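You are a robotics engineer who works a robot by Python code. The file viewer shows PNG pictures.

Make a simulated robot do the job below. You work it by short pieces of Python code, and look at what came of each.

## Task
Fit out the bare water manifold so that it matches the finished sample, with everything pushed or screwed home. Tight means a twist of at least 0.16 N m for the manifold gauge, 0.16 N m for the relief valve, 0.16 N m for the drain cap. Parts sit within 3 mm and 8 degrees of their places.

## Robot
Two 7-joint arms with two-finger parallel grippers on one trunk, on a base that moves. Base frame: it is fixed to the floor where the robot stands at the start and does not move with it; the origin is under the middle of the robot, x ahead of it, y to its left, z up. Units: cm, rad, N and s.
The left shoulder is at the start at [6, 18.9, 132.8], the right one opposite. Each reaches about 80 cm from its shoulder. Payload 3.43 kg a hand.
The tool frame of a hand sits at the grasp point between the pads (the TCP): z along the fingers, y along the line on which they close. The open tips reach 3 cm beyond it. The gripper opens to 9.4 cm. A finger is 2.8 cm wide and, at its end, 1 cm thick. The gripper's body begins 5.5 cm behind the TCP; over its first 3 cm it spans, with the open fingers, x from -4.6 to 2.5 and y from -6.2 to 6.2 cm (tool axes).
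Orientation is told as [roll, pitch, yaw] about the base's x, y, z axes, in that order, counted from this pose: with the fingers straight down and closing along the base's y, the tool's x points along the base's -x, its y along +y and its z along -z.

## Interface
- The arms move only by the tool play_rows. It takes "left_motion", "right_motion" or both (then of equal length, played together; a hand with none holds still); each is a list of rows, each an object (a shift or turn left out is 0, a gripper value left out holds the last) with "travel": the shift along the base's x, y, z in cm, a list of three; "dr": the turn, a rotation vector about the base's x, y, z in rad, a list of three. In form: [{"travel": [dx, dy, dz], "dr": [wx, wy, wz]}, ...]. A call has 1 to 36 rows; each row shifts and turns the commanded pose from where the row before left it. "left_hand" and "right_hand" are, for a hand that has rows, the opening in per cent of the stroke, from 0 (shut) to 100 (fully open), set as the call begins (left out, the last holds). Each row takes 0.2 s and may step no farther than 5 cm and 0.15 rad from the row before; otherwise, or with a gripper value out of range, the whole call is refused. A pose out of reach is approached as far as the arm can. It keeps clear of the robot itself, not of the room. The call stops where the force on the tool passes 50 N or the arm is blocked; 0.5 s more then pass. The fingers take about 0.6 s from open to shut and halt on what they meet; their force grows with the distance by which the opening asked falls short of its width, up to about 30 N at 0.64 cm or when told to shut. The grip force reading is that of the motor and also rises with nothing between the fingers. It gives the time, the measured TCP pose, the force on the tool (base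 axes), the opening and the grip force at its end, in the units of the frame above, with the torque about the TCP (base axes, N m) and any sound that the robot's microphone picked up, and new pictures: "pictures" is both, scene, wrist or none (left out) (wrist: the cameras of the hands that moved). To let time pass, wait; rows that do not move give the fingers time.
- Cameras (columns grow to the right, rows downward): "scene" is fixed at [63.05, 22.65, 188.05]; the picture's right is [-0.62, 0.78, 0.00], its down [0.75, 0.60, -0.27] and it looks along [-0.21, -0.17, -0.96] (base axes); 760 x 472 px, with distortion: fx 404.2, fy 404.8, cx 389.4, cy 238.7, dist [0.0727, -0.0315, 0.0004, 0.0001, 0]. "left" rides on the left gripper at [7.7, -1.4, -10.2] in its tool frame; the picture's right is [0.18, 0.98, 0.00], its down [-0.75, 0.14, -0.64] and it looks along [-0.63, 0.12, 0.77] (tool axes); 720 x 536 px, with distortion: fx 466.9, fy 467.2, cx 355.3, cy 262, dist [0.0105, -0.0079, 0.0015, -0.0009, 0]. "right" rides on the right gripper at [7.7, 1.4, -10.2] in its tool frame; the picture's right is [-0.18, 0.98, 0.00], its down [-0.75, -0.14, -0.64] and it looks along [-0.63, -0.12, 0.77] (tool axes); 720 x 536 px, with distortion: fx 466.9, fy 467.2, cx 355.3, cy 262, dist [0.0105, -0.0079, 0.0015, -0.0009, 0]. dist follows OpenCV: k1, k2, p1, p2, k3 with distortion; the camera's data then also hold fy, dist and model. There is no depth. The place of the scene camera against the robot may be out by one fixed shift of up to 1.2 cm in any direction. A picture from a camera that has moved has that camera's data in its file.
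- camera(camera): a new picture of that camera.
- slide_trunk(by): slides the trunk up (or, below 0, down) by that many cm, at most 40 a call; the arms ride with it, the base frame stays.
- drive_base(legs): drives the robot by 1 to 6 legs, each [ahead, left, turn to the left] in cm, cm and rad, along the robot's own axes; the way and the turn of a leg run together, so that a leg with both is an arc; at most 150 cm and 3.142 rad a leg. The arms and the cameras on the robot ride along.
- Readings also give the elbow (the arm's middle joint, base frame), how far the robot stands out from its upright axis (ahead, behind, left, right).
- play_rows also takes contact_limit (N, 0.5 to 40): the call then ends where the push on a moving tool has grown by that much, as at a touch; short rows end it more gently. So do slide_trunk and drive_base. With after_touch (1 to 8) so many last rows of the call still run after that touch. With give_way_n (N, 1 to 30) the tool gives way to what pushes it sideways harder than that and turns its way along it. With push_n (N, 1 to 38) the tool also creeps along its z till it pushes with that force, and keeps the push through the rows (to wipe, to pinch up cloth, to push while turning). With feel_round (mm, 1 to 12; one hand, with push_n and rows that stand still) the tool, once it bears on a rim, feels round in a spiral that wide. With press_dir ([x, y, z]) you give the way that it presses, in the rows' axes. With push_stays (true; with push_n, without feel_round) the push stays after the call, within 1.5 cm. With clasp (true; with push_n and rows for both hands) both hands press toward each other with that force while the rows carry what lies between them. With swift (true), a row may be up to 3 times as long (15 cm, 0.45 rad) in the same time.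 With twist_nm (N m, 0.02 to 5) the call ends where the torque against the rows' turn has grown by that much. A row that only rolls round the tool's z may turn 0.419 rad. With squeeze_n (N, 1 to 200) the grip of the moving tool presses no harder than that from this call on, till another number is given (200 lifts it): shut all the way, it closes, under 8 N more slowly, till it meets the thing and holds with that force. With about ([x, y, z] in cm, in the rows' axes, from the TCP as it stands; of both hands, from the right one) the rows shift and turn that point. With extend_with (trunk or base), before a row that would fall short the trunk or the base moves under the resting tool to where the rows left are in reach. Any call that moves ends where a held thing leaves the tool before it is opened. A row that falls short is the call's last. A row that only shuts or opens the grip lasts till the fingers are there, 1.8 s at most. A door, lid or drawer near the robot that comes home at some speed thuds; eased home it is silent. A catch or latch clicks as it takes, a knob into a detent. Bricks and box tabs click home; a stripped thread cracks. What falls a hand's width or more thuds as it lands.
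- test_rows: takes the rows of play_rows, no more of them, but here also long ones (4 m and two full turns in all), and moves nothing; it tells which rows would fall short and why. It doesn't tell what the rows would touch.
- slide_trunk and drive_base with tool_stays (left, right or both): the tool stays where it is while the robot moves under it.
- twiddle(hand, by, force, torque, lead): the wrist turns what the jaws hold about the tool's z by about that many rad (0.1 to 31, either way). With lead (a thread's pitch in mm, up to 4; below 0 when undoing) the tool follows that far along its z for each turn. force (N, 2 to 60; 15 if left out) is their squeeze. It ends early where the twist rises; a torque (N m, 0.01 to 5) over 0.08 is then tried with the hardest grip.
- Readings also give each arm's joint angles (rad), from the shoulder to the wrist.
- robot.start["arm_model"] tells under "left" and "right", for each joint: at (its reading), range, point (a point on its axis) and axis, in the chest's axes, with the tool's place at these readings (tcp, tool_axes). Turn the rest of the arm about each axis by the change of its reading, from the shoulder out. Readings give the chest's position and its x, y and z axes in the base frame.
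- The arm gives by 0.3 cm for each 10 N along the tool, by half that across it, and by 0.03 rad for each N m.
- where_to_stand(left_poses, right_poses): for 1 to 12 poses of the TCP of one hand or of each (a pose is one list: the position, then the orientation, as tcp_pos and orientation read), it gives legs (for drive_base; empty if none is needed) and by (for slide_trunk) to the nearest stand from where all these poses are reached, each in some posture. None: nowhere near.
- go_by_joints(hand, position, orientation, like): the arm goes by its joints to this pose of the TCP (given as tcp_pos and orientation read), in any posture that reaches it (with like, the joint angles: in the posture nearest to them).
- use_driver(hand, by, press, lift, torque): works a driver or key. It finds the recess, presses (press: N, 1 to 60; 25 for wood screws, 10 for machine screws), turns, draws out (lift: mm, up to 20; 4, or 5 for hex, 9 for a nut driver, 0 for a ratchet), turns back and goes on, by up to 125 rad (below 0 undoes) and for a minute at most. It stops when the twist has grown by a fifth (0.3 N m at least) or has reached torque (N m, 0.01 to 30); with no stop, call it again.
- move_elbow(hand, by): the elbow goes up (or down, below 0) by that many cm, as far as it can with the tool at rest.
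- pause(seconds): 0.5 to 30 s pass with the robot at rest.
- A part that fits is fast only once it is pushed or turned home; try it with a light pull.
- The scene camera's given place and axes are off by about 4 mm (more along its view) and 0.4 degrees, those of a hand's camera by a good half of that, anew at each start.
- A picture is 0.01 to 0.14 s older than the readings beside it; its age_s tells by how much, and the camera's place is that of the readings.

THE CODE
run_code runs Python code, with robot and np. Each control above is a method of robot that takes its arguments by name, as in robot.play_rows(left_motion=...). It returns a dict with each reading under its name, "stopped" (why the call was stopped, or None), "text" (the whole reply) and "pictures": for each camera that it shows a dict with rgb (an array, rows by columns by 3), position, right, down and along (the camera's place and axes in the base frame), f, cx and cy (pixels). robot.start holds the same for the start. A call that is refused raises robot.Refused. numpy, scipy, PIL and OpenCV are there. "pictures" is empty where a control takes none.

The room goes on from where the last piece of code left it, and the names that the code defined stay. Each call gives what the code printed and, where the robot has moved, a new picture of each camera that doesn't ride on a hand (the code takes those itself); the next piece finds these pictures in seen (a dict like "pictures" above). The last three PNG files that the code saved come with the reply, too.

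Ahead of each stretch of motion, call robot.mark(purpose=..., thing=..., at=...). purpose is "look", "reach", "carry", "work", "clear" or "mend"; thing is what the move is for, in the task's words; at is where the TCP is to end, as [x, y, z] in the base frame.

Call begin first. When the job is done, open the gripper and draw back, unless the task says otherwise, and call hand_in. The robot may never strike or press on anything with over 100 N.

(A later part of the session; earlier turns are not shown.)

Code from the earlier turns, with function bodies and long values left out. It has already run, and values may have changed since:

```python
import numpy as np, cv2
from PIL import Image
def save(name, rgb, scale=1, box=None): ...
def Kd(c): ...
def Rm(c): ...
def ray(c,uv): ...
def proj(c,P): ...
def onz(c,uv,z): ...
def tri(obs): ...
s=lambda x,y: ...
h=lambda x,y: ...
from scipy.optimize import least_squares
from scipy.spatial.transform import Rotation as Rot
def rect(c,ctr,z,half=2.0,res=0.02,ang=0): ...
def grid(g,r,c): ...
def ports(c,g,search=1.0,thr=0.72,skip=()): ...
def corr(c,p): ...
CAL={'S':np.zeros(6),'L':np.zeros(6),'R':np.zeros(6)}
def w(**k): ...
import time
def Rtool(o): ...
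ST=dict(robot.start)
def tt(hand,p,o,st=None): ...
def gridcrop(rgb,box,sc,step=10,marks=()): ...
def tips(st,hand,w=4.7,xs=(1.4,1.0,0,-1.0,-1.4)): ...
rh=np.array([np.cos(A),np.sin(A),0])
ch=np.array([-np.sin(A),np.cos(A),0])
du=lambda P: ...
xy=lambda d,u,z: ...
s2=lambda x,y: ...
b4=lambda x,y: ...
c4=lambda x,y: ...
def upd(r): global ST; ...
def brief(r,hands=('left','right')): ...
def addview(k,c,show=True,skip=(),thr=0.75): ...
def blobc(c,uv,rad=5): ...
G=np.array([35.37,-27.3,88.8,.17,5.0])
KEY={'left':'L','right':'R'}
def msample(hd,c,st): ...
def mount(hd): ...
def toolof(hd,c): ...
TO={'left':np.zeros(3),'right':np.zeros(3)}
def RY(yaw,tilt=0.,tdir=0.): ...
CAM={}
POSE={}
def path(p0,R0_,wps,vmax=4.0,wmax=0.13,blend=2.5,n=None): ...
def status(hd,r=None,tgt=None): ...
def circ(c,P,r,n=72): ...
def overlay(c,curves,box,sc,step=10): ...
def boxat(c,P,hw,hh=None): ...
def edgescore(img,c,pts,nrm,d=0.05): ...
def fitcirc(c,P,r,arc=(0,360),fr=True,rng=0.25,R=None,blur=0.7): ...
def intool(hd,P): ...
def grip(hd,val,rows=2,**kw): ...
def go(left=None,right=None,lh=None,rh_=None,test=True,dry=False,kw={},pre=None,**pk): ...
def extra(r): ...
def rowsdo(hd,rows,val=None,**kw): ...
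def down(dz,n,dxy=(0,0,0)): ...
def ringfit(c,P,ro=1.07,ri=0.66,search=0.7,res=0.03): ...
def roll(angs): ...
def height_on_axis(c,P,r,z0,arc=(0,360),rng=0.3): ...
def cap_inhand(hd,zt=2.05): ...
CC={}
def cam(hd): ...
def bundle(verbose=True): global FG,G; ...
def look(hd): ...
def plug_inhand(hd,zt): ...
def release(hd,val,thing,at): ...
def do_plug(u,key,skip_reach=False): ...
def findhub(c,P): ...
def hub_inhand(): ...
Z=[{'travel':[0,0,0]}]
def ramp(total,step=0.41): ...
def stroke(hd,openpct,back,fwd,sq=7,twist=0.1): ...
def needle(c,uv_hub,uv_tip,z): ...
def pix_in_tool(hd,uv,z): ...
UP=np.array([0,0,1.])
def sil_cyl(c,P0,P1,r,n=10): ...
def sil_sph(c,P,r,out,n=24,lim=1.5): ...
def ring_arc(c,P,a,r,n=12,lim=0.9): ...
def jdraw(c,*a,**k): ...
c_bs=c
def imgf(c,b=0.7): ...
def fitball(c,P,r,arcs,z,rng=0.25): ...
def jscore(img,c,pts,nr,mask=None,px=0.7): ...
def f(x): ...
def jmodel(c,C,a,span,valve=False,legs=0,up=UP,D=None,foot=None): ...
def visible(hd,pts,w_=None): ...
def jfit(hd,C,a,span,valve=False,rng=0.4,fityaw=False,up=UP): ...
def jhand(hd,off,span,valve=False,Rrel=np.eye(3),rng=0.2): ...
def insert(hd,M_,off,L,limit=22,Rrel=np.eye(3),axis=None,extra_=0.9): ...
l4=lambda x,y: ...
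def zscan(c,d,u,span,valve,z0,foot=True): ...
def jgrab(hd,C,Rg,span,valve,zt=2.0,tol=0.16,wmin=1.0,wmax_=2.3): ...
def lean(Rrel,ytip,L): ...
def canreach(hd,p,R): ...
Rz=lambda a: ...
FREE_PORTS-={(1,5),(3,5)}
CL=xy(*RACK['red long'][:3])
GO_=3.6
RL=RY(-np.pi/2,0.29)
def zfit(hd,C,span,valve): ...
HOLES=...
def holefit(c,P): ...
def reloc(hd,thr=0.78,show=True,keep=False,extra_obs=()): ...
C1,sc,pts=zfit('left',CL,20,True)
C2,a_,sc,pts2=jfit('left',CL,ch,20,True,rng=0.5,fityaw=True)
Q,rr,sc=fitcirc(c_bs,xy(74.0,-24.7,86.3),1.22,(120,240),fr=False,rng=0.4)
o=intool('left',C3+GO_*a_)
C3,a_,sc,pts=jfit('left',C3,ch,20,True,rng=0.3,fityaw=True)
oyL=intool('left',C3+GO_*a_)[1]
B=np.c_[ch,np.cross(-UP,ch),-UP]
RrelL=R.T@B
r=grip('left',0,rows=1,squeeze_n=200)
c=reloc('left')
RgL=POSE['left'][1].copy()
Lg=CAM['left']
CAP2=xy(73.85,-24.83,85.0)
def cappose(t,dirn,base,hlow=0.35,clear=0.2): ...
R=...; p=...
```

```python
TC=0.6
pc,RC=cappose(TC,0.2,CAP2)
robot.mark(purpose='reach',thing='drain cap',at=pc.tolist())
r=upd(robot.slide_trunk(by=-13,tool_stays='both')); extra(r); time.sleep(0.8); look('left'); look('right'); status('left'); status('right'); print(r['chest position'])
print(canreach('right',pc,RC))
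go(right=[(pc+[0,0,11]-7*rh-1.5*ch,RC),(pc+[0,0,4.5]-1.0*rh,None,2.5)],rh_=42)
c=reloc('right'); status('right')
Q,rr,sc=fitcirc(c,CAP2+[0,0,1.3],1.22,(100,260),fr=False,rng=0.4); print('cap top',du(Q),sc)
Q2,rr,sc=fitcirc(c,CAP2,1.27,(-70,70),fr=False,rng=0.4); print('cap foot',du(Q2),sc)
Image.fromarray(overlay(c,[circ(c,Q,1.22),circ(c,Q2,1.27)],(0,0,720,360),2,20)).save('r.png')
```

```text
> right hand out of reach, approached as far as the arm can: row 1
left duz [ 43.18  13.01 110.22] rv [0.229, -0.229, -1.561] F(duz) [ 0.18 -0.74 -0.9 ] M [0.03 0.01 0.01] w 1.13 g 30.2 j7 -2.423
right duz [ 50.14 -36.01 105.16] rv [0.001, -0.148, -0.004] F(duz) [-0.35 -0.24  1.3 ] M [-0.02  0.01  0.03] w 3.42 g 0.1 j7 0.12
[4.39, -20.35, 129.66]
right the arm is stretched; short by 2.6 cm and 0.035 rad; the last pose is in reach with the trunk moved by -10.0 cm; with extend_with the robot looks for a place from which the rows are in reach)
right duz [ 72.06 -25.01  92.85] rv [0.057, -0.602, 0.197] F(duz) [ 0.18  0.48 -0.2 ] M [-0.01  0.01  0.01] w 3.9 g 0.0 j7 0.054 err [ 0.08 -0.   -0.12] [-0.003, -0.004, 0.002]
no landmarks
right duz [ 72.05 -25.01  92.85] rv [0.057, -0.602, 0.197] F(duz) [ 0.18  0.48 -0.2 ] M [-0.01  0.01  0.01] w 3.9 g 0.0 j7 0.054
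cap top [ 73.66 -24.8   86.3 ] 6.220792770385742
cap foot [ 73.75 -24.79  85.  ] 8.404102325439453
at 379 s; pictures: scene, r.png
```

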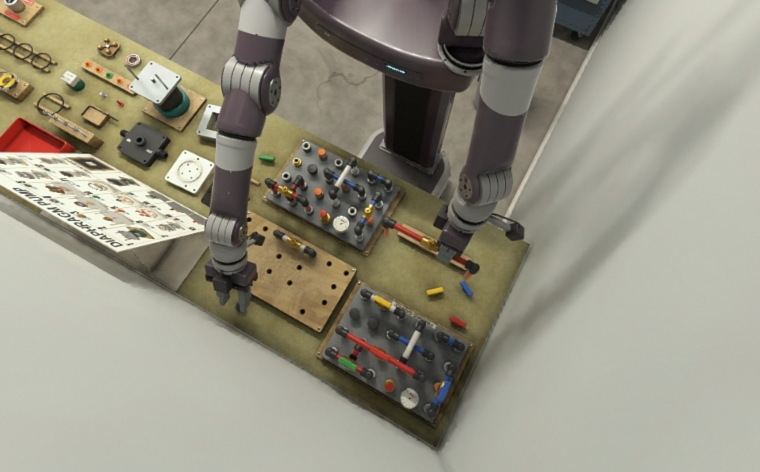

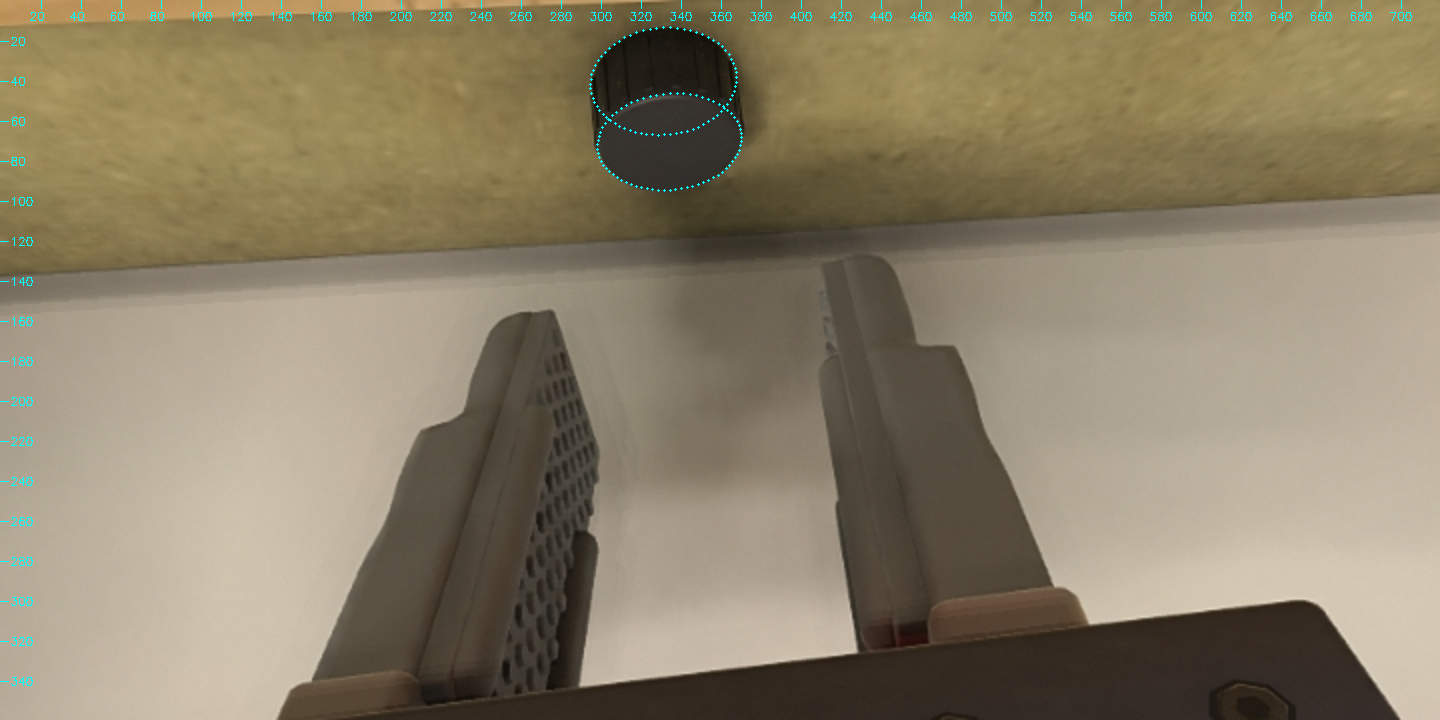

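```python
print(ST['chest position'],ST['right_joint angles'])
CAP2h=(Q+Q2)/2; CAP2h[2]=85
r=upd(robot.slide_trunk(by=-8,tool_stays='both')); extra(r); time.sleep(0.8); look('left'); c=look('right'); status('left'); status('right'); print(r['chest position'],r['right_joint angles'])
Q,rr,sc=fitcirc(c,CAP2+[0,0,1.3],1.22,(100,260),fr=False,rng=0.5); print('cap top',du(Q),sc)
Q2,rr,sc=fitcirc(c,CAP2,1.27,(-70,70),fr=False,rng=0.5); print('cap foot',du(Q2),sc)
print(canreach('right',pc,RC))
```

```text
[4.46, -20.34, 129.58] [-0.234, 1.665, 0.105, 0.368, -0.04, 0.401, 0.054]
  > right hand out of reach, approached as far as the arm can: row 1
left duz [ 43.18  13.05 110.28] rv [0.231, -0.229, -1.561] F(duz) [-0.02 -0.1  -0.5 ] M [-0.02  0.01  0.  ] w 1.13 g 30.2 j7 -2.374
right duz [ 72.05 -25.05  93.02] rv [0.06, -0.599, 0.197] F(duz) [-0.69 -0.49 -0.6 ] M [-0.01 -0.02 -0.03] w 3.9 g 0.0 j7 0.056
[4.46, -20.36, 128.74] [-0.234, 1.587, 0.148, 0.433, -0.04, 0.372, 0.056]
cap top [ 73.8  -24.76  86.3 ] 6.250941753387451
cap foot [ 73.86 -24.75  85.  ] 8.366382598876953
right the arm is stretched; short by 2.4 cm and 0.0 rad; the last pose is in reach with the trunk moved by -5.0 cm; with extend_with the robot looks for a place from which the rows are in reach)
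at 381 s; pictures: scene
```

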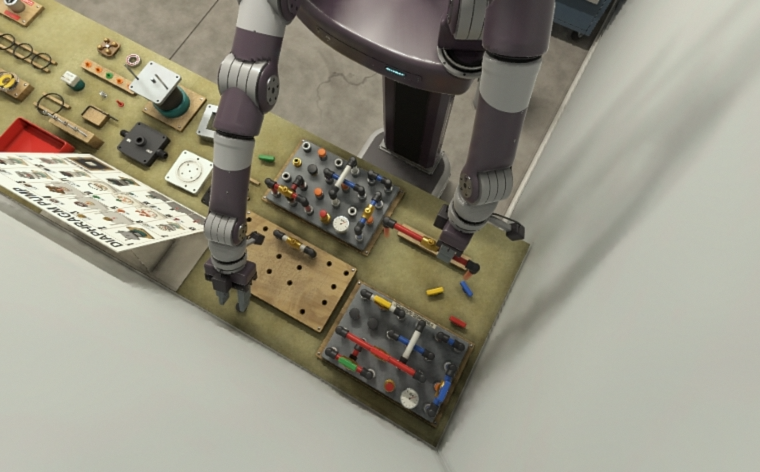

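```python
CAP2h=(Q+Q2)/2; CAP2h[2]=85; pc,RC=cappose(TC,0.2,CAP2h)
robot.mark(purpose='mend',thing='drain cap',at=pc.tolist())
go(right=[(pc+[0,0,8.8]-0.4*rh,RC,2)])
r=upd(robot.slide_trunk(by=-7)); extra(r); time.sleep(0.8); look('left'); c=look('right'); status('left'); status('right'); print(r['chest position'],r['right_joint angles'])
Q,rr,sc=fitcirc(c,CAP2h+[0,0,1.3],1.22,(100,260),fr=False,rng=0.5); print('cap top',du(Q),sc)
Q2,rr,sc=fitcirc(c,CAP2h,1.27,(-70,70),fr=False,rng=0.5); print('cap foot',du(Q2),sc)
print(canreach('right',pc,RC))
Image.fromarray(overlay(c,[circ(c,Q,1.22),circ(c,Q2,1.27)],(200,20,500,260),4,20)).save('r.png')
```

```text
right duz [ 72.27 -24.85  97.3 ] rv [0.057, -0.599, 0.195] F(duz) [0.66 0.29 0.3 ] M [0.01 0.01 0.03] w 3.9 g 0.0 j7 0.058 err [-0.29  0.08  0.03] [-0.003, -0.001, 0.0]
left duz [ 43.15  13.12 103.22] rv [0.23, -0.226, -1.562] F(duz) [-0.9   0.66 -0.4 ] M [-0.    0.04  0.  ] w 1.13 g 30.1 j7 -2.375
right duz [ 72.27 -24.86  90.47] rv [0.058, -0.602, 0.197] F(duz) [ 0.41 -1.19 -0.7 ] M [-0.02 -0.03 -0.01] w 3.9 g 0.1 j7 0.056
[4.41, -20.36, 122.04] [-0.234, 1.431, 0.215, 0.51, -0.042, 0.382, 0.056]
cap top [ 73.73 -24.69  86.3 ] 4.780825138092041
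cap foot [ 73.79 -24.69  85.  ] 8.357298851013184
every row is in reach
at 384 s; pictures: scene, r.png
```

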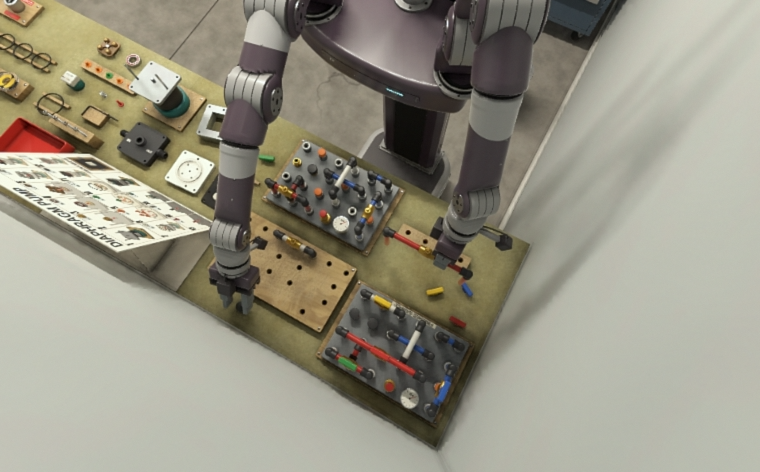

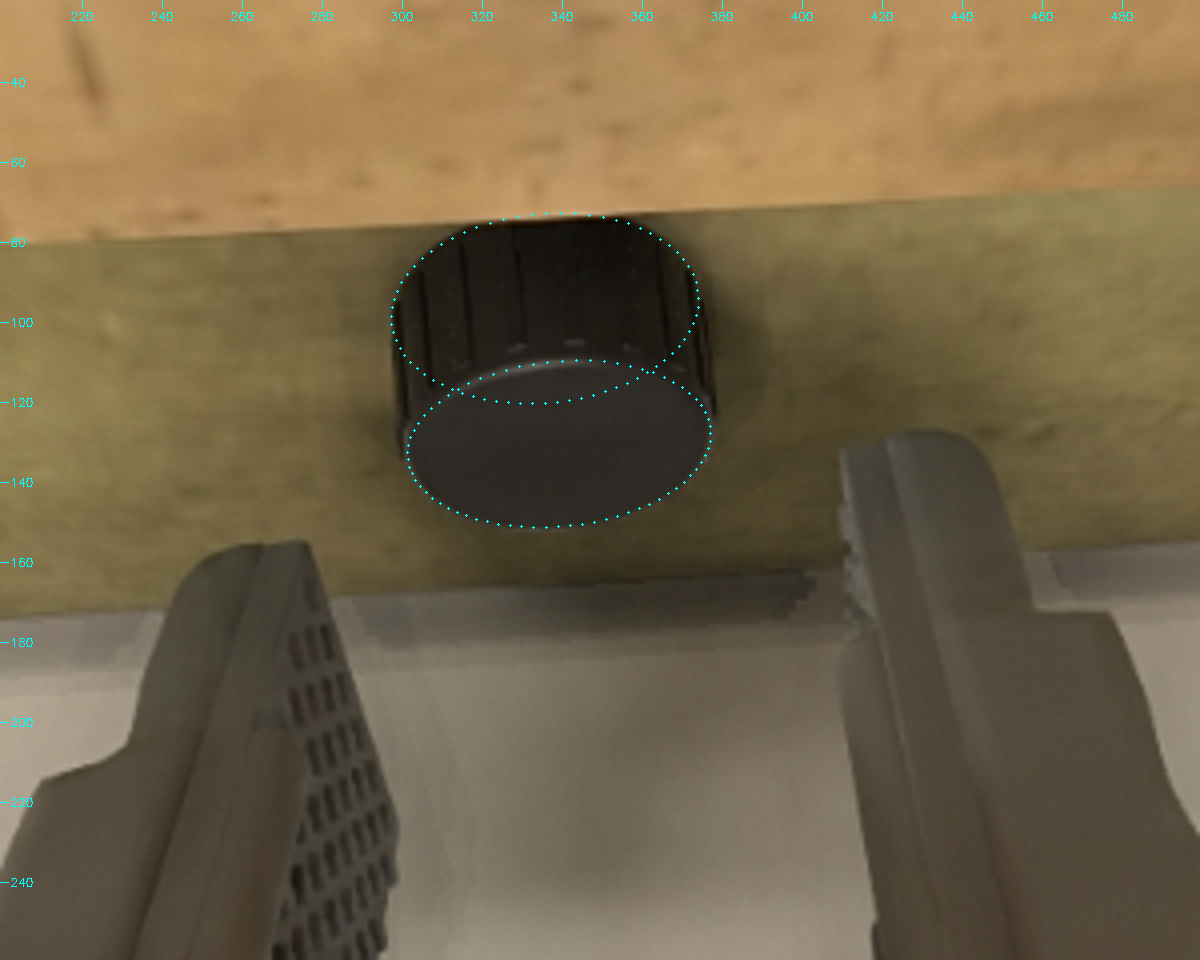

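```python
CAP2h=(Q+Q2)/2; CAP2h[2]=85; pc,RC=cappose(TC,0.2,CAP2h,hlow=0.4,clear=0.2)
robot.mark(purpose='reach',thing='drain cap',at=pc.tolist())
r=go(right=[(pc,RC,0.8)],kw=dict(contact_limit=5))
c=cam('right'); p,R=POSE['right']
Q,rr,sc=fitcirc(c,CAP2h+[0,0,1.3],1.22,(0,360),fr=True,rng=0.4); print('cap top',du(Q),rr,sc,intool('right',Q))
print('low corner',du(p+R@[1.4,0,3]))
Image.fromarray(overlay(c,[circ(c,Q,rr),circ(c,Q-[0,0,1.3],1.27)],(200,40,500,280),4,20)).save('r.png')
```

```text
right duz [ 72.88 -24.96  88.47] rv [0.061, -0.59, 0.191] F(duz) [-0.68 -0.39  0.1 ] M [-0.03 -0.02  0.04] w 3.9 g 0.0 j7 0.049 err [ 0.04 -0.09  0.  ] [0.001, 0.008, -0.002]
cap top [ 73.68 -24.8   86.3 ] 1.2293872838044002 3.989680767059326 [0.53 0.   2.26]
low corner [ 73.39 -24.85  85.2 ]
at 385 s; pictures: scene, r.png
```

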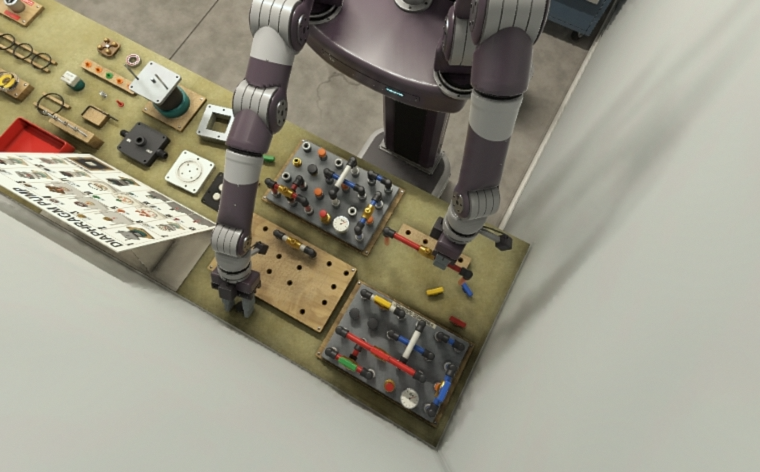

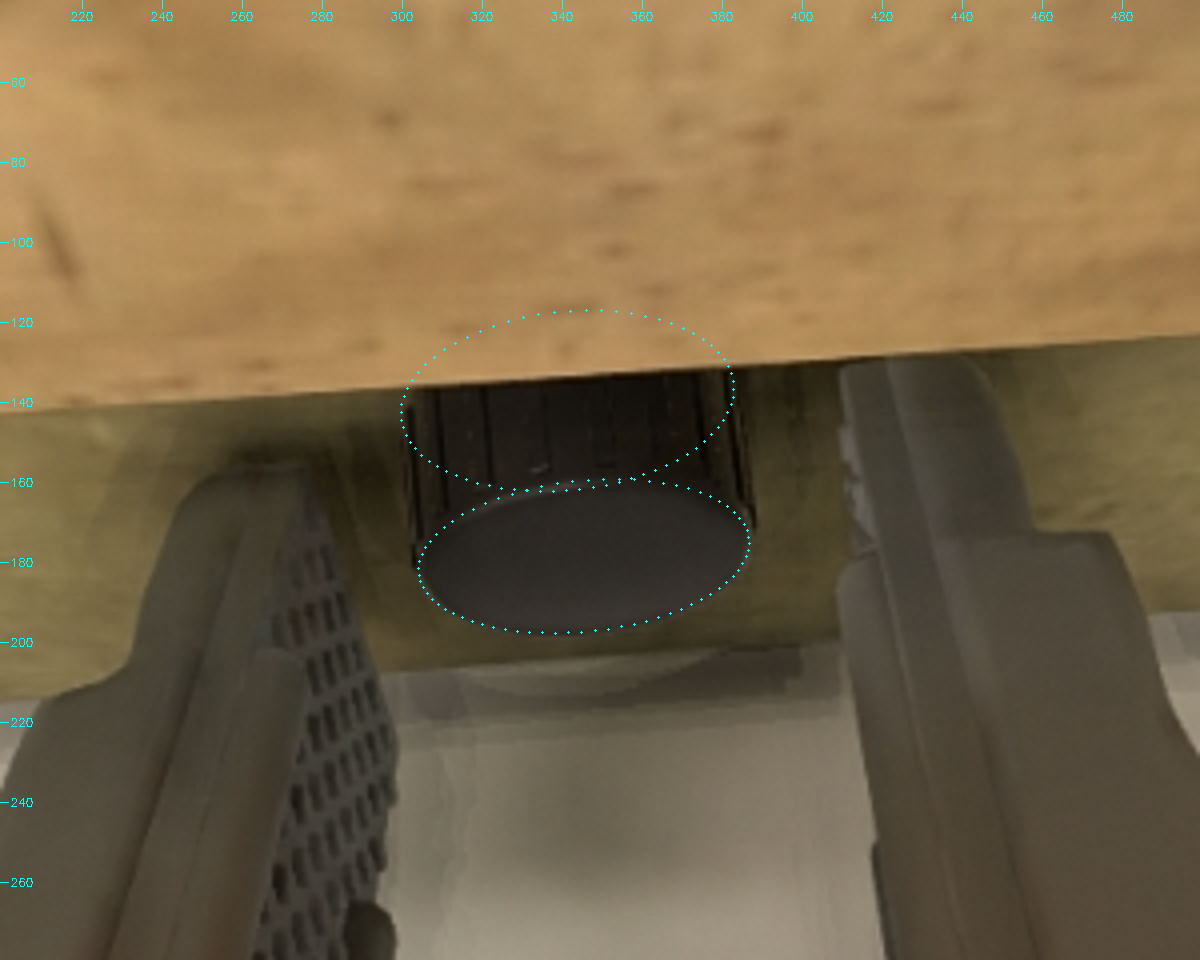

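```python
r=grip('right',0,rows=1,squeeze_n=20); assert 2.3<r['right_width']<2.65
c=cam('right'); p,R=POSE['right']; Rgrab=R.copy()
Q,rr,sc=fitcirc(c,p+R@[0.53,0,2.26],1.225,(0,360),fr=True,rng=0.2); CT=intool('right',Q); print('cap top in tool',CT,rr,sc)
CN=R.T@UP; CB=CT-1.3*CN; print(CN,CB)
N10=grid(G,1,0); Rpl=Rz(1.55)@Rgrab
T=np.array([N10[0],N10[1],89.12+1.2])-Rpl@CB
robot.mark(purpose='carry',thing='drain cap',at=(T-[0,0,1.5]).tolist())
go(right=[(p+[0,0,4]-0.3*rh,Rgrab,2),(xy(64,-28,99.5),Rz(0.1)@Rgrab),(xy(53,-35,102),Rz(0.7)@Rgrab),(T+[0,0,7.5]-2.5*ch+2*rh,Rpl),(T+[0,0,3]-0.7*ch,None,3),(T,None,1.8)],wmax=0.14)
c=reloc('right'); status('right'); p,R=POSE['right']; print('cap bottom',du(p+R@CB),'target',du(N10),'cap axis',du(R@CN).round(3).tolist())
Image.fromarray(overlay(c,[circ(c,p+R@CT,1.225),circ(c,p+R@CB,1.27),circ(c,[N10[0],N10[1],89.12],0.75),circ(c,[N10[0],N10[1],87.05],1.05)],(250,10,450,230),5,20)).save('a.png')
save('r.png',CAM['right']['rgb'],2,(0,0,720,360))
```

```text
right duz [ 73.02 -24.98  88.45] rv [0.061, -0.595, 0.192] F(duz) [-0.24  0.35  1.3 ] M [ 0.02 -0.01 -0.03] w 2.49 g 18.4 j7 0.049
cap top in tool [0.69 0.04 2.15] 1.2251183078229033 4.629726409912109
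[-0.56  0.   -0.83] [1.42 0.04 3.23]
right duz [ 35.29 -33.35  93.8 ] rv [0.526, -0.427, 1.687] F(duz) [0.23 0.77 0.2 ] M [0.   0.01 0.02] w 2.49 g 17.6 j7 -2.606 err [-0.03  0.06  0.02] [-0.002, 0.007, -0.001]
reloc [(0, 0), (2, 0)] shift [ 0.09 -0.03 -0.12] res [0.3 0.2]
right duz [ 35.38 -33.38  93.68] rv [0.525, -0.428, 1.688] F(duz) [0.23 0.77 0.2 ] M [0.   0.01 0.02] w 2.49 g 17.6 j7 -2.606
cap bottom [ 35.2  -32.77  90.21] target [ 35.16 -32.78  89.05] cap axis [0.006, 0.002, 1.0]
at 392 s; pictures: scene, a.png, r.png
```

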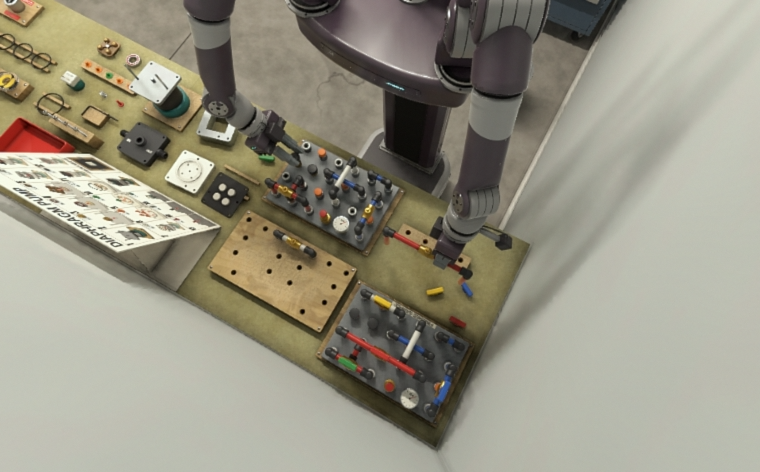

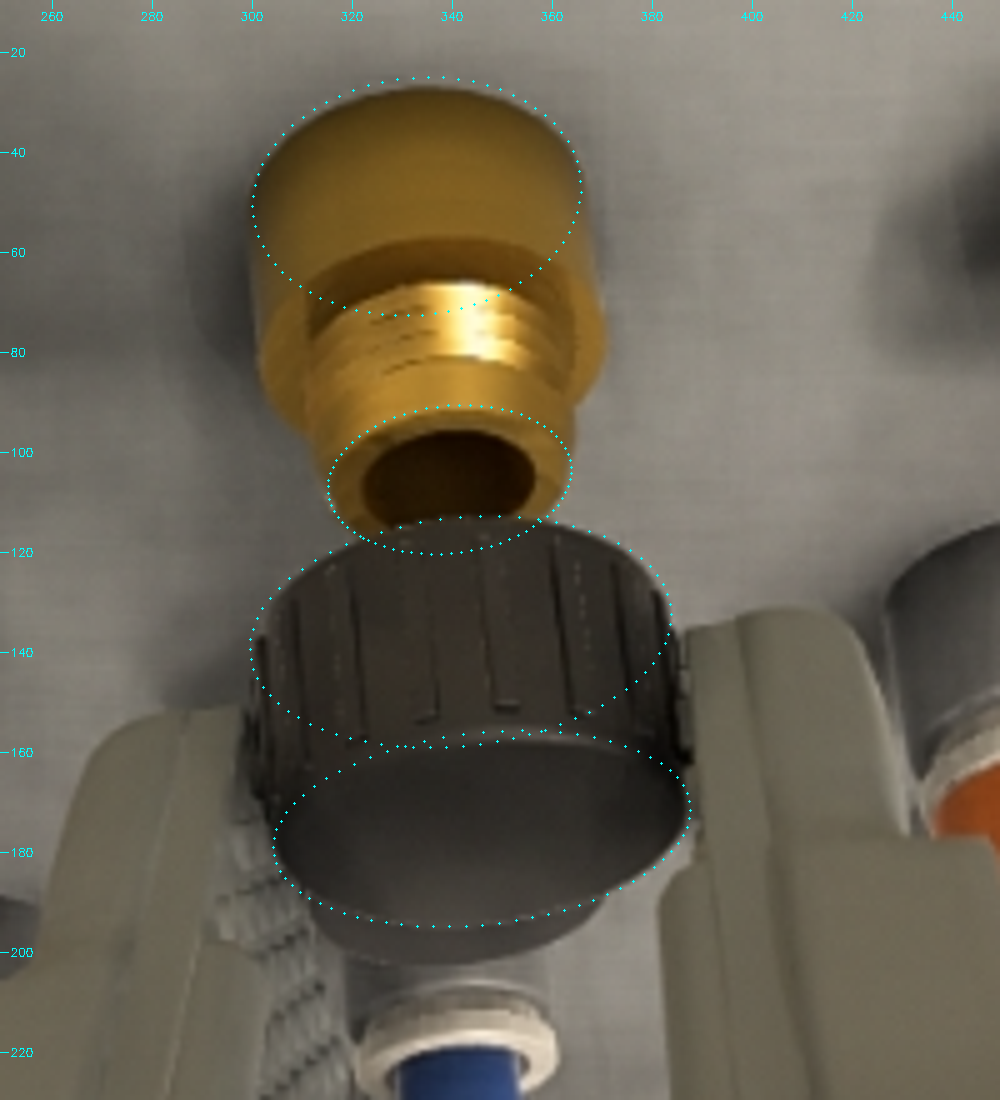

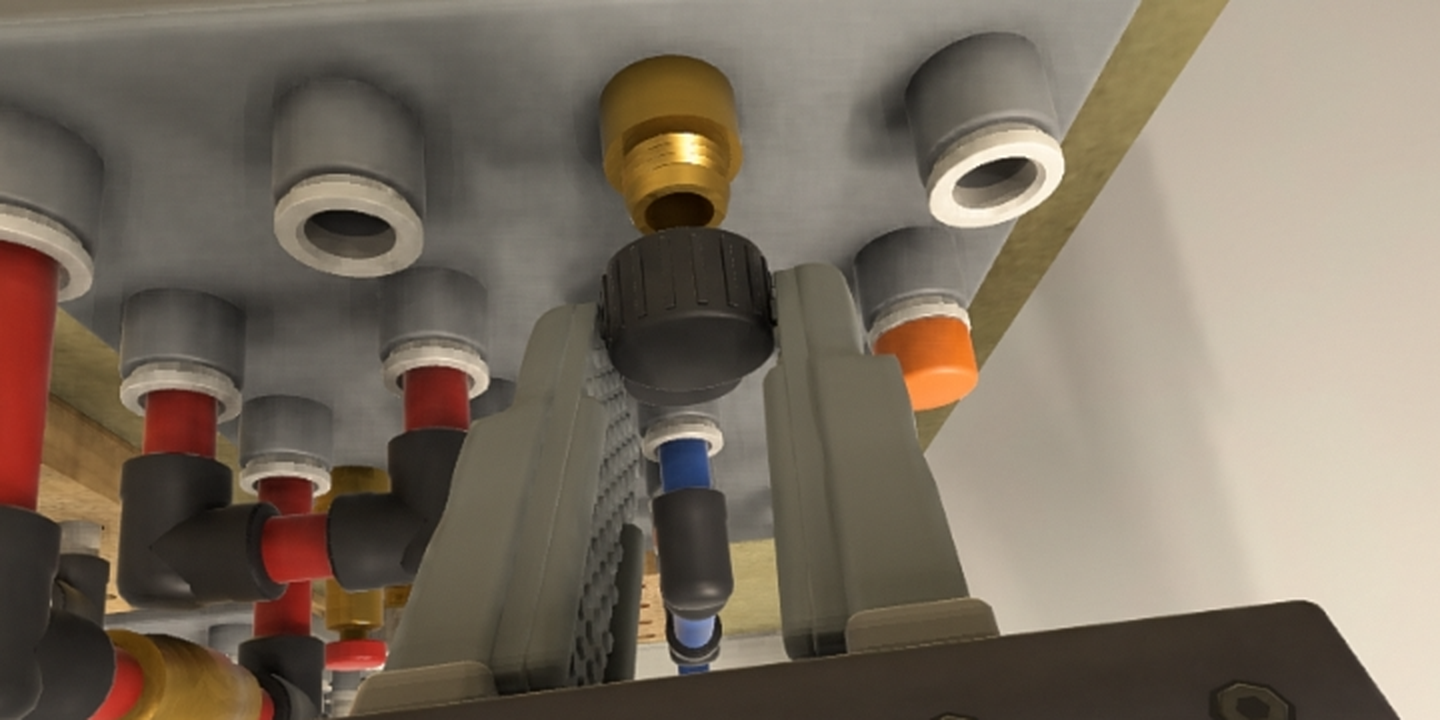

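```python
CT=np.array([0.61,0.02,2.2]); CB=CT-1.3*CN
p,R=POSE['right']; e=N10-(p+R@CB); e[2]=0; print(du(e))
r=rowsdo('right',down(0.6,2,e)+down(1.4,7),contact_limit=4)
c=reloc('right'); p,R=POSE['right']; print('cap bottom',du(p+R@CB),'target',du(N10))
Image.fromarray(overlay(c,[circ(c,p+R@CT,1.225),circ(c,p+R@CB,1.27),circ(c,[N10[0],N10[1],88.25],1.05)],(250,10,450,230),5,20)).save('a.png')
```

```text
[-0.04 -0.11  0.  ]
  > stopped in row 7 (right hand): the force on the tool changed by as much as was asked; the commanded pose now lies on the row's line, as far along as the tool got
right duz [ 35.25 -33.55  92.66] rv [0.523, -0.428, 1.687] F(duz) [ 0.59 -0.1  -1.1 ] M [0.   0.01 0.02] w 2.49 g 17.7 j7 -2.625
reloc [(0, 0), (2, 0)] shift [ 0.14 -0.02 -0.07] res [0.2 0.1]
cap bottom [ 35.22 -32.87  89.13] target [ 35.16 -32.78  89.05]
at 394 s; pictures: scene, a.png
```

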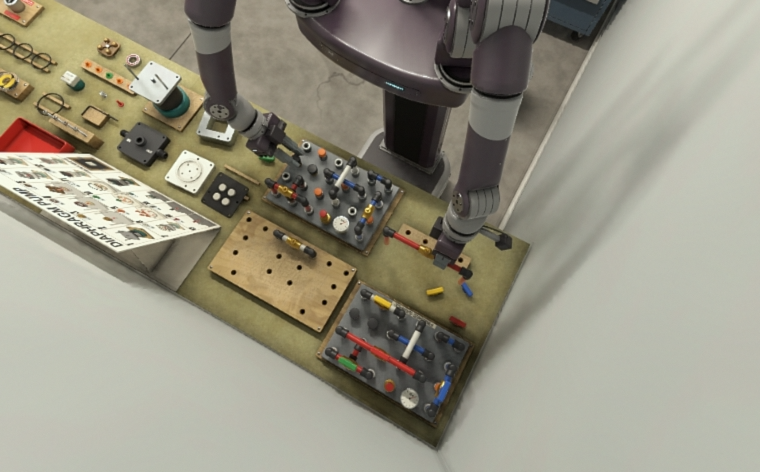

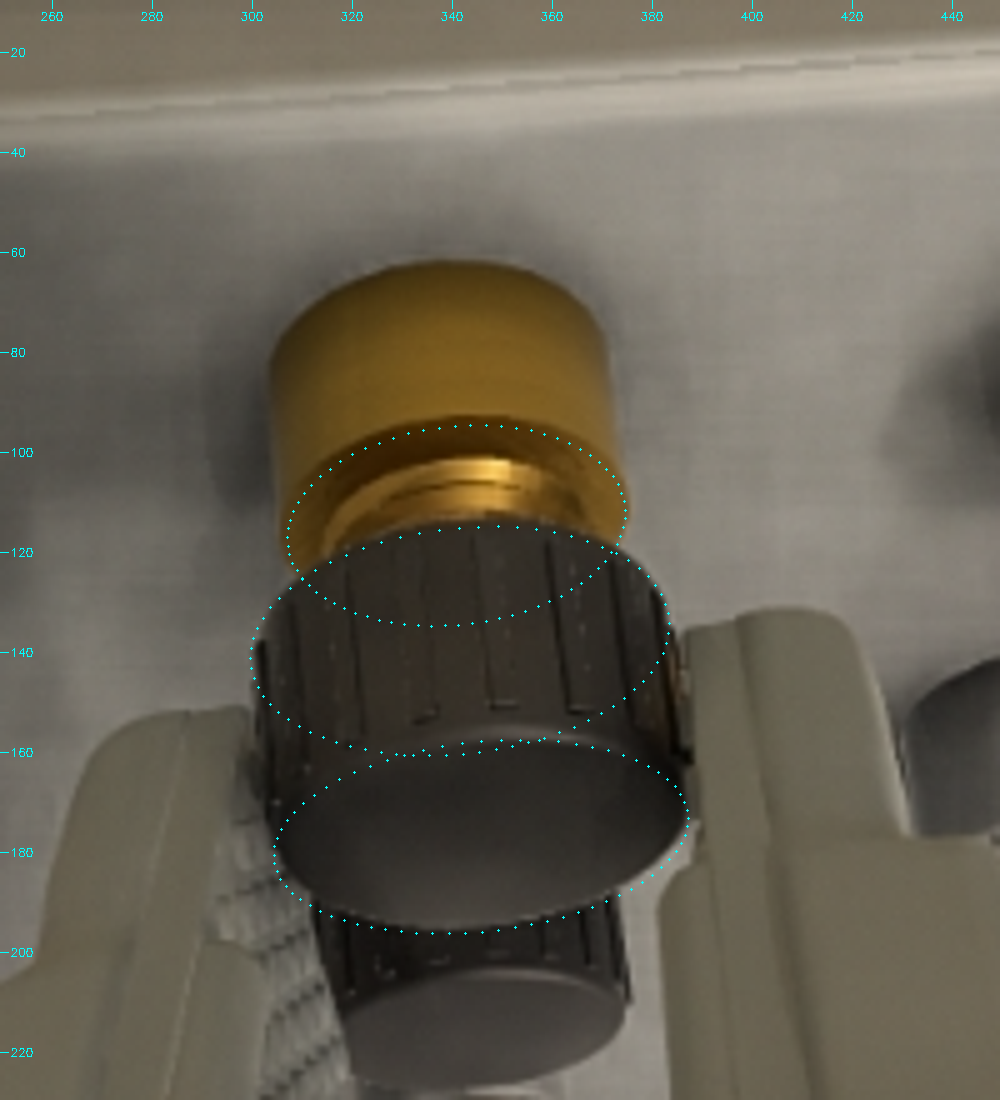

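```python
CT=np.array([0.69,0.03,2.15]); CB=CT-1.3*CN
p,R=POSE['right']; e=N10-(p+R@CB); e[2]=0; print(du(e))
r=rowsdo('right',[{'travel':(e+[0,0,0.03]).tolist()}]+Z+down(0.8,6),contact_limit=4)
c=reloc('right'); p,R=POSE['right']; print('cap bottom',du(p+R@CB),'target',du(N10))
Image.fromarray(overlay(c,[circ(c,p+R@CT,1.225),circ(c,p+R@CB,1.27),circ(c,[N10[0],N10[1],88.2],1.05)],(250,10,450,230),5,20)).save('a.png')
```

```text
[-0.07  0.18  0.  ]
  > stopped in row 5 (right hand): the force on the tool changed by as much as was asked; the commanded pose now lies on the row's line, as far along as the tool got
right duz [ 35.16 -33.53  92.45] rv [0.522, -0.427, 1.688] F(duz) [ 0.42 -1.7  -1.1 ] M [-0.08 -0.03  0.  ] w 2.49 g 17.8 j7 -2.627
reloc [(0, 0), (2, 0)] shift [0.19 0.06 0.04] res [0.1 0.1]
cap bottom [ 35.18 -32.87  89.01] target [ 35.16 -32.78  89.05]
at 395 s; pictures: scene, a.png
```

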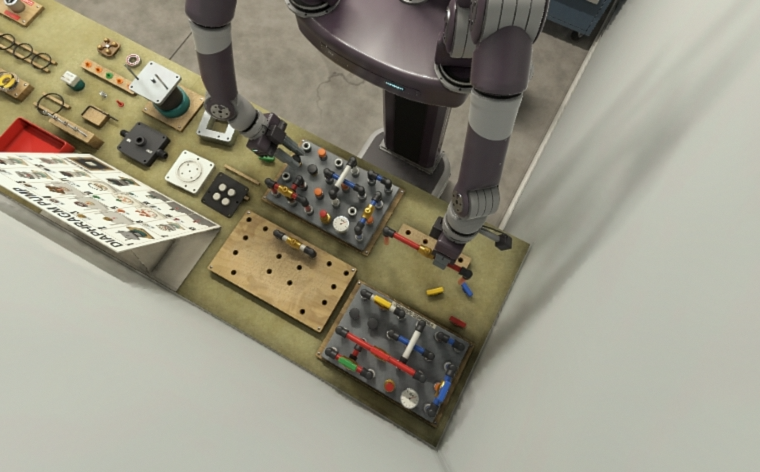

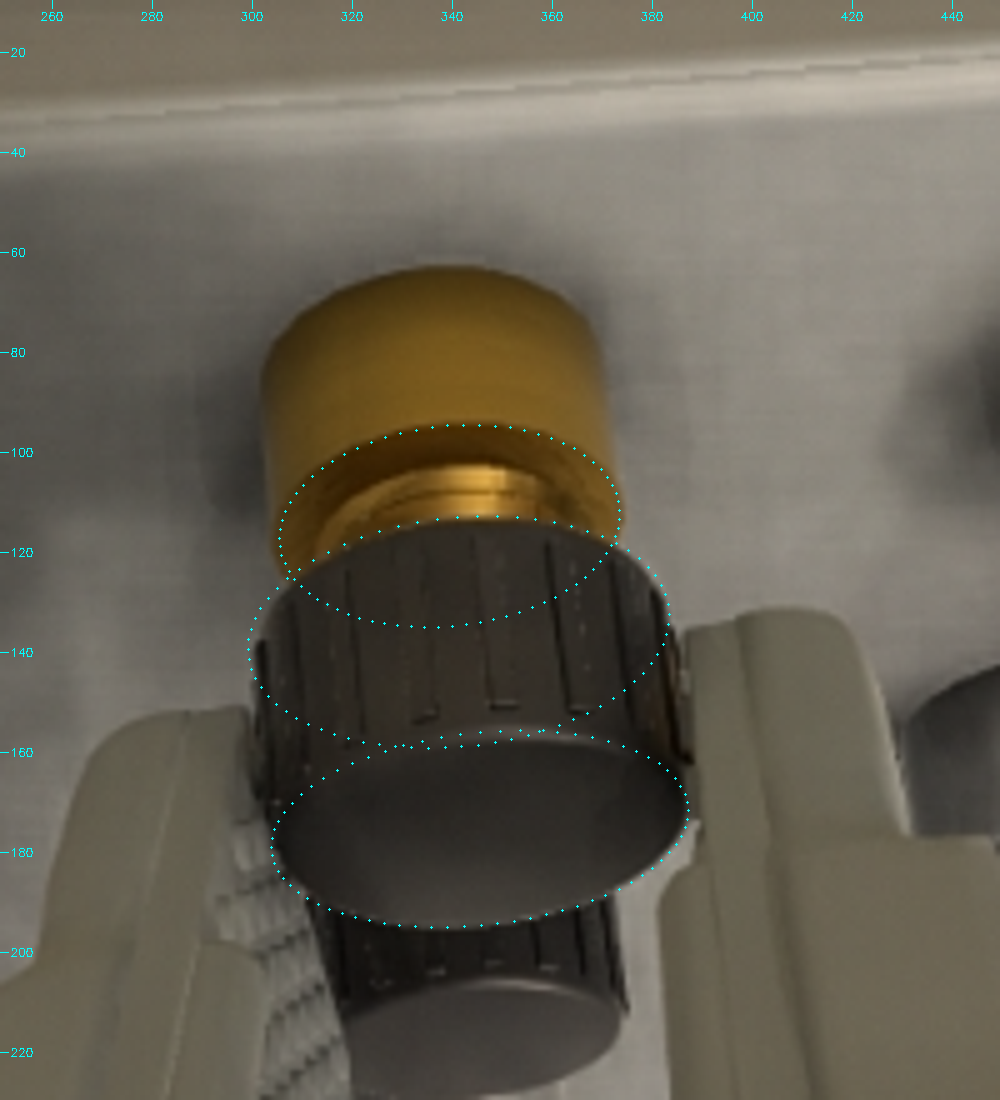

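```python
robot.mark(purpose='work',thing='drain cap',at=[N10[0],N10[1],92.0])
p,R=POSE['right']; ab=(R@CB).tolist()
rows=Z*2+roll([0.06]+[0.12]*6+[0.06])
print(robot.test_rows(right_motion=rows,about=ab)['text'])
r=rowsdo('right',rows,push_n=4,press_dir=[0,0,-1],about=ab,twist_nm=0.25)
c=reloc('right'); p,R=POSE['right']; print('cap bottom',du(p+R@CB),'target',du(N10))
Image.fromarray(overlay(c,[circ(c,p+R@CT,1.225),circ(c,p+R@CB,1.27),circ(c,[N10[0],N10[1],88.2],1.05)],(250,10,450,230),5,20)).save('a.png')
```

```text
every row is in reach
right duz [ 34.6  -33.36  92.3 ] rv [0.273, -0.557, 0.88] F(duz) [-1.8  -2.23  1.9 ] M [-0.07 -0.02  0.02] w 2.49 g 17.8 j7 -2.95
reloc [(0, 0), 'h0', 'h1', 'h5', 'h9'] shift [ 0.13 -0.03  0.01] res [0.1 0.5 0.1 0.2 0.1]
cap bottom [ 35.11 -32.87  88.84] target [ 35.16 -32.78  89.05]
at 398 s; pictures: scene, a.png
```

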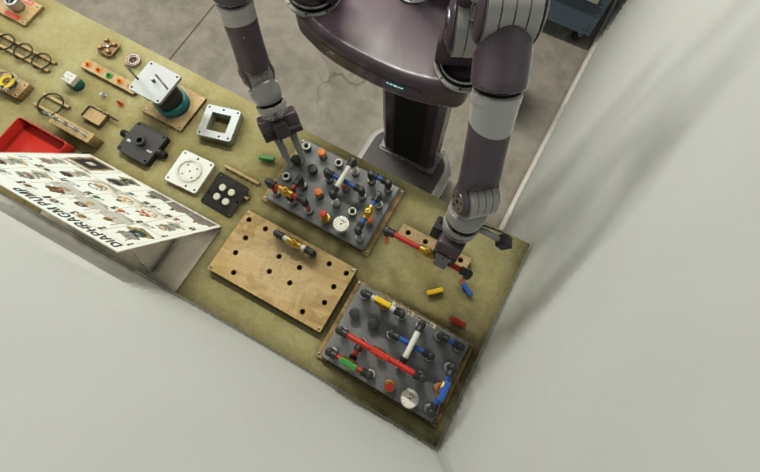

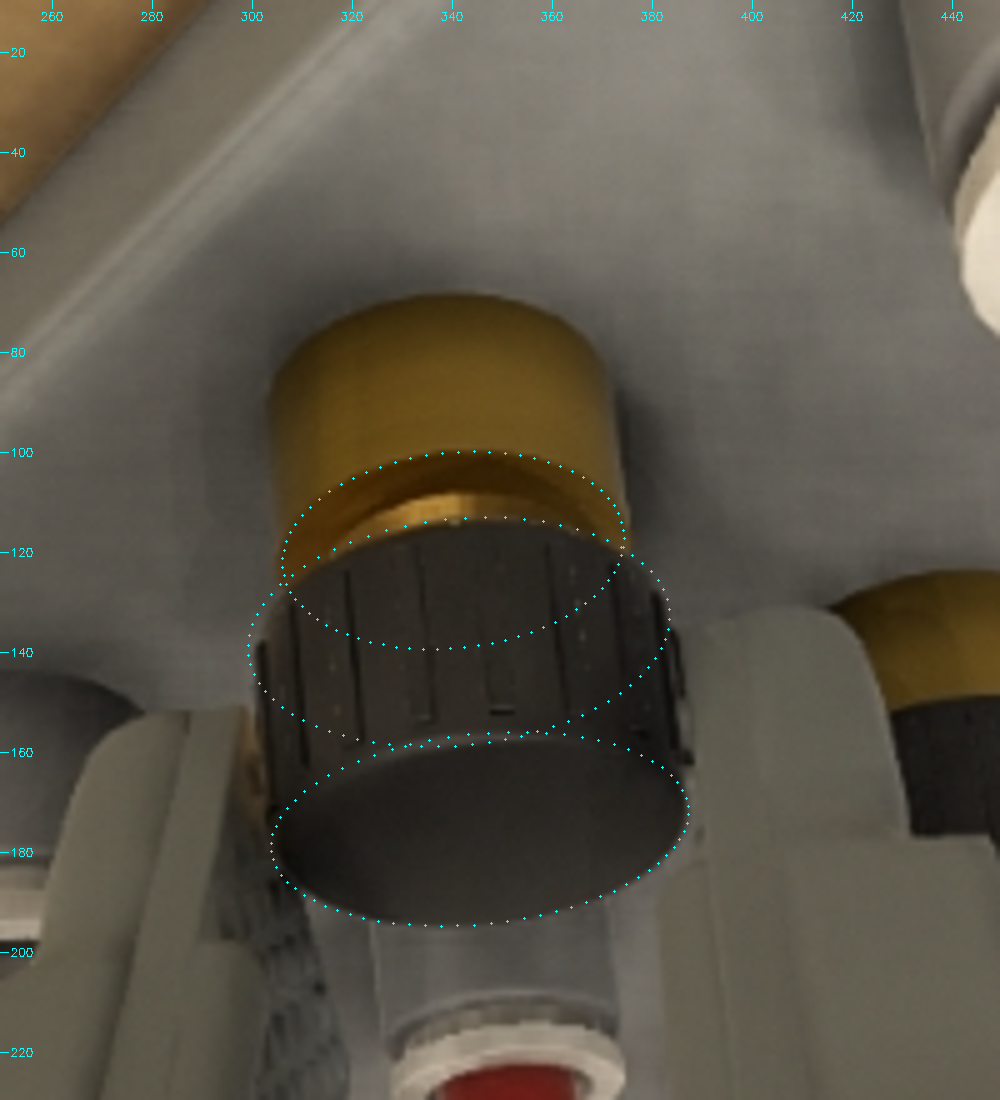

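```python
TURN=0.84
p,R=POSE['right']; ctr=np.array([N10[0],N10[1],89.5]); o0=R.T@(ctr-p)
Tv=np.array([N10[0],N10[1],92.1]); o1=np.array([0,0,Tv[2]-ctr[2]])
wps=[]
for f_ in (0.25,0.5,0.75,1.0):
    Rf=RY(0.91,0.595*(1-f_),0.91); wps.append((ctr-Rf@(o0*(1-f_)+o1*f_),Rf))
rows=Z+path(p,R,wps,wmax=0.11)+roll(-ramp(2.05))
print(robot.test_rows(right_motion=rows)['text'])
r=rowsdo('right',rows,val=40)
c=reloc('right'); status('right'); print(r['right_joint angles'])
print('cap top',height_on_axis(c,N10,1.22,90.1,(110,250)))
save('r.png',CAM['right']['rgb'],2,(0,0,720,360))
```

```text
every row is in reach
right duz [ 35.1  -32.54  92.1 ] rv [0.002, 0.008, 2.963] F(duz) [0.54 0.21 0.2 ] M [0.   0.02 0.  ] w 3.78 g 0.1 j7 -3.032
no landmarks
right duz [ 35.1  -32.54  92.1 ] rv [0.002, 0.008, 2.963] F(duz) [0.54 0.21 0.2 ] M [0.   0.02 0.  ] w 3.78 g 0.1 j7 -3.032
[-0.258, 0.724, 0.391, 2.037, 0.318, -0.01, -3.032]
cap top (np.float64(90.22927548795577), array([-0.02, -0.05]), np.float64(1.2324941592574639), np.float64(8.800633430480957))
at 401 s; pictures: scene, r.png
```

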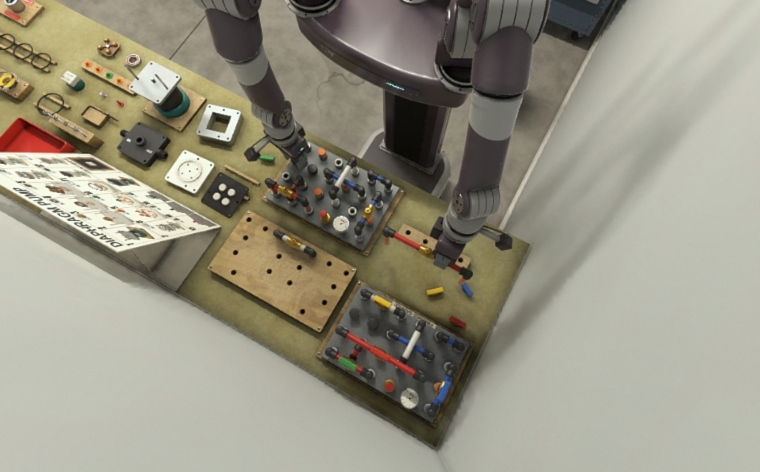

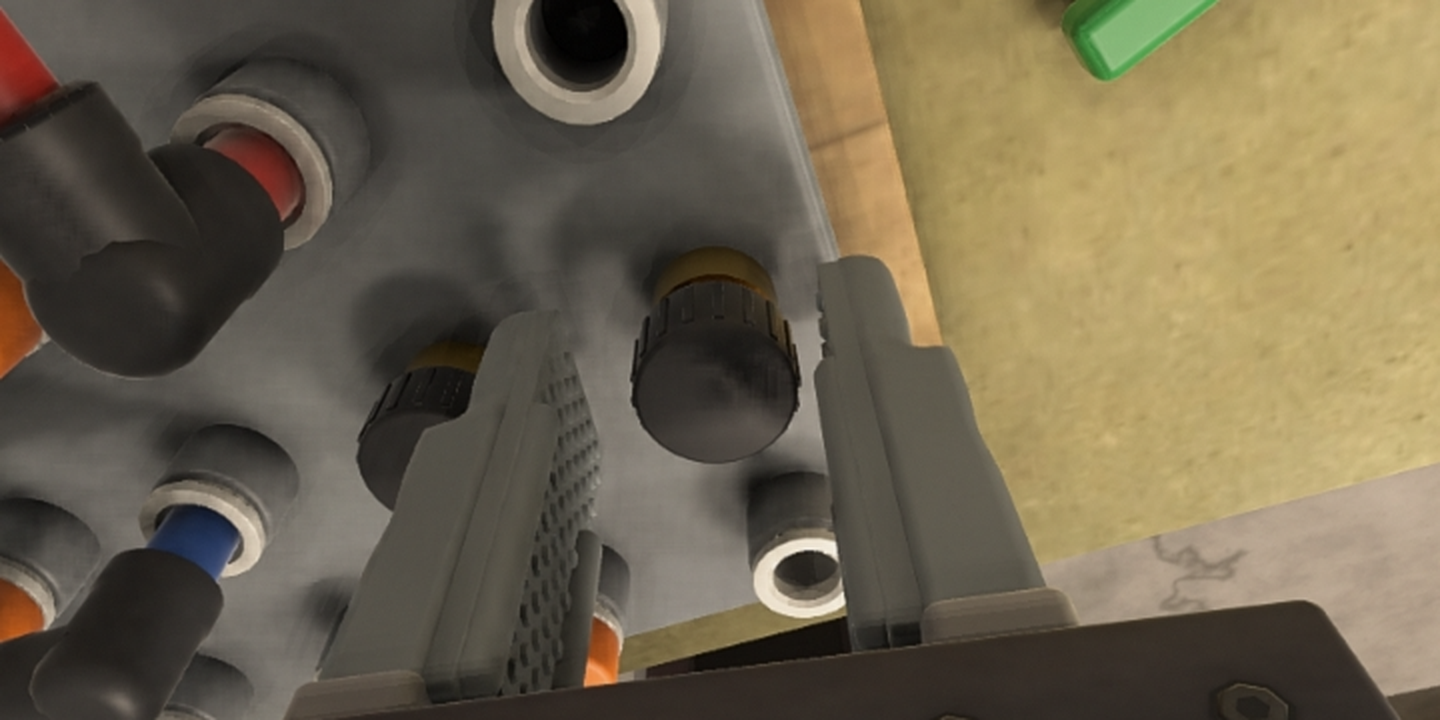

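```python
def capcentre(hd,ztop):
    c=cam(hd); p,R=POSE[hd]
    Q,rr,sc=fitcirc(c,np.array([N10[0],N10[1],ztop]),1.23,(100,260),fr=False,rng=0.45); o=intool(hd,Q); print('cap in tool',o,round(sc,1)); return o
o=capcentre('right',90.14); p,R=POSE['right']
rowsdo('right',[{'travel':(R@np.array([o[0],o[1],0])*0.8+[0,0,0.05]).tolist(),'dr':[0,0,-0.1]}])
o=capcentre('right',90.14)
grip('right',0,rows=1,squeeze_n=12)
y0=sum(ST['right_joint angles'][i]*s_ for i,s_ in ((4,1),(6,1)))
print(robot.test_rows(right_motion=[{'dr':[0,0,-5.3]}])['text'])
r=rowsdo('right',roll(ramp(5.3,0.38)),push_n=2.5,twist_nm=0.1); TURN+=5.3
c=reloc('right'); print(r['right_joint angles']); print('cap top',height_on_axis(c,N10,1.22,90.0,(110,250)))
save('r.png',CAM['right']['rgb'],2,(0,0,720,360))
```

```text
cap in tool [0.03 0.26 1.97] 9.2
right duz [ 35.15 -32.81  92.17] rv [-0.001, 0.006, 2.86] F(duz) [0.74 0.18 0.1 ] M [ 0.03 -0.01 -0.02] w 3.78 g 0.0 j7 -2.969
cap in tool [-0.08 -0.02  2.03] 9.6
right duz [ 35.13 -32.77  92.21] rv [-0.0, 0.007, 2.859] F(duz) [-2.01 -1.08  0.6 ] M [-0.02 -0.03 -0.02] w 2.55 g 11.6 j7 -2.965
every row is in reach
right duz [ 35.05 -32.7   91.85] rv [0.009, 0.0, -2.445] F(duz) [1.27 0.29 2.1 ] M [-0.05 -0.03  0.05] w 2.54 g 11.2 j7 0.037
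no landmarks
[-0.246, 0.66, 0.504, 1.976, 2.646, 0.007, 0.037]
cap top (np.float64(90.12644165760355), array([-0.04,  0.07]), np.float64(1.0938027231369278), np.float64(9.855124473571777))
at 407 s; pictures: scene, r.png
```

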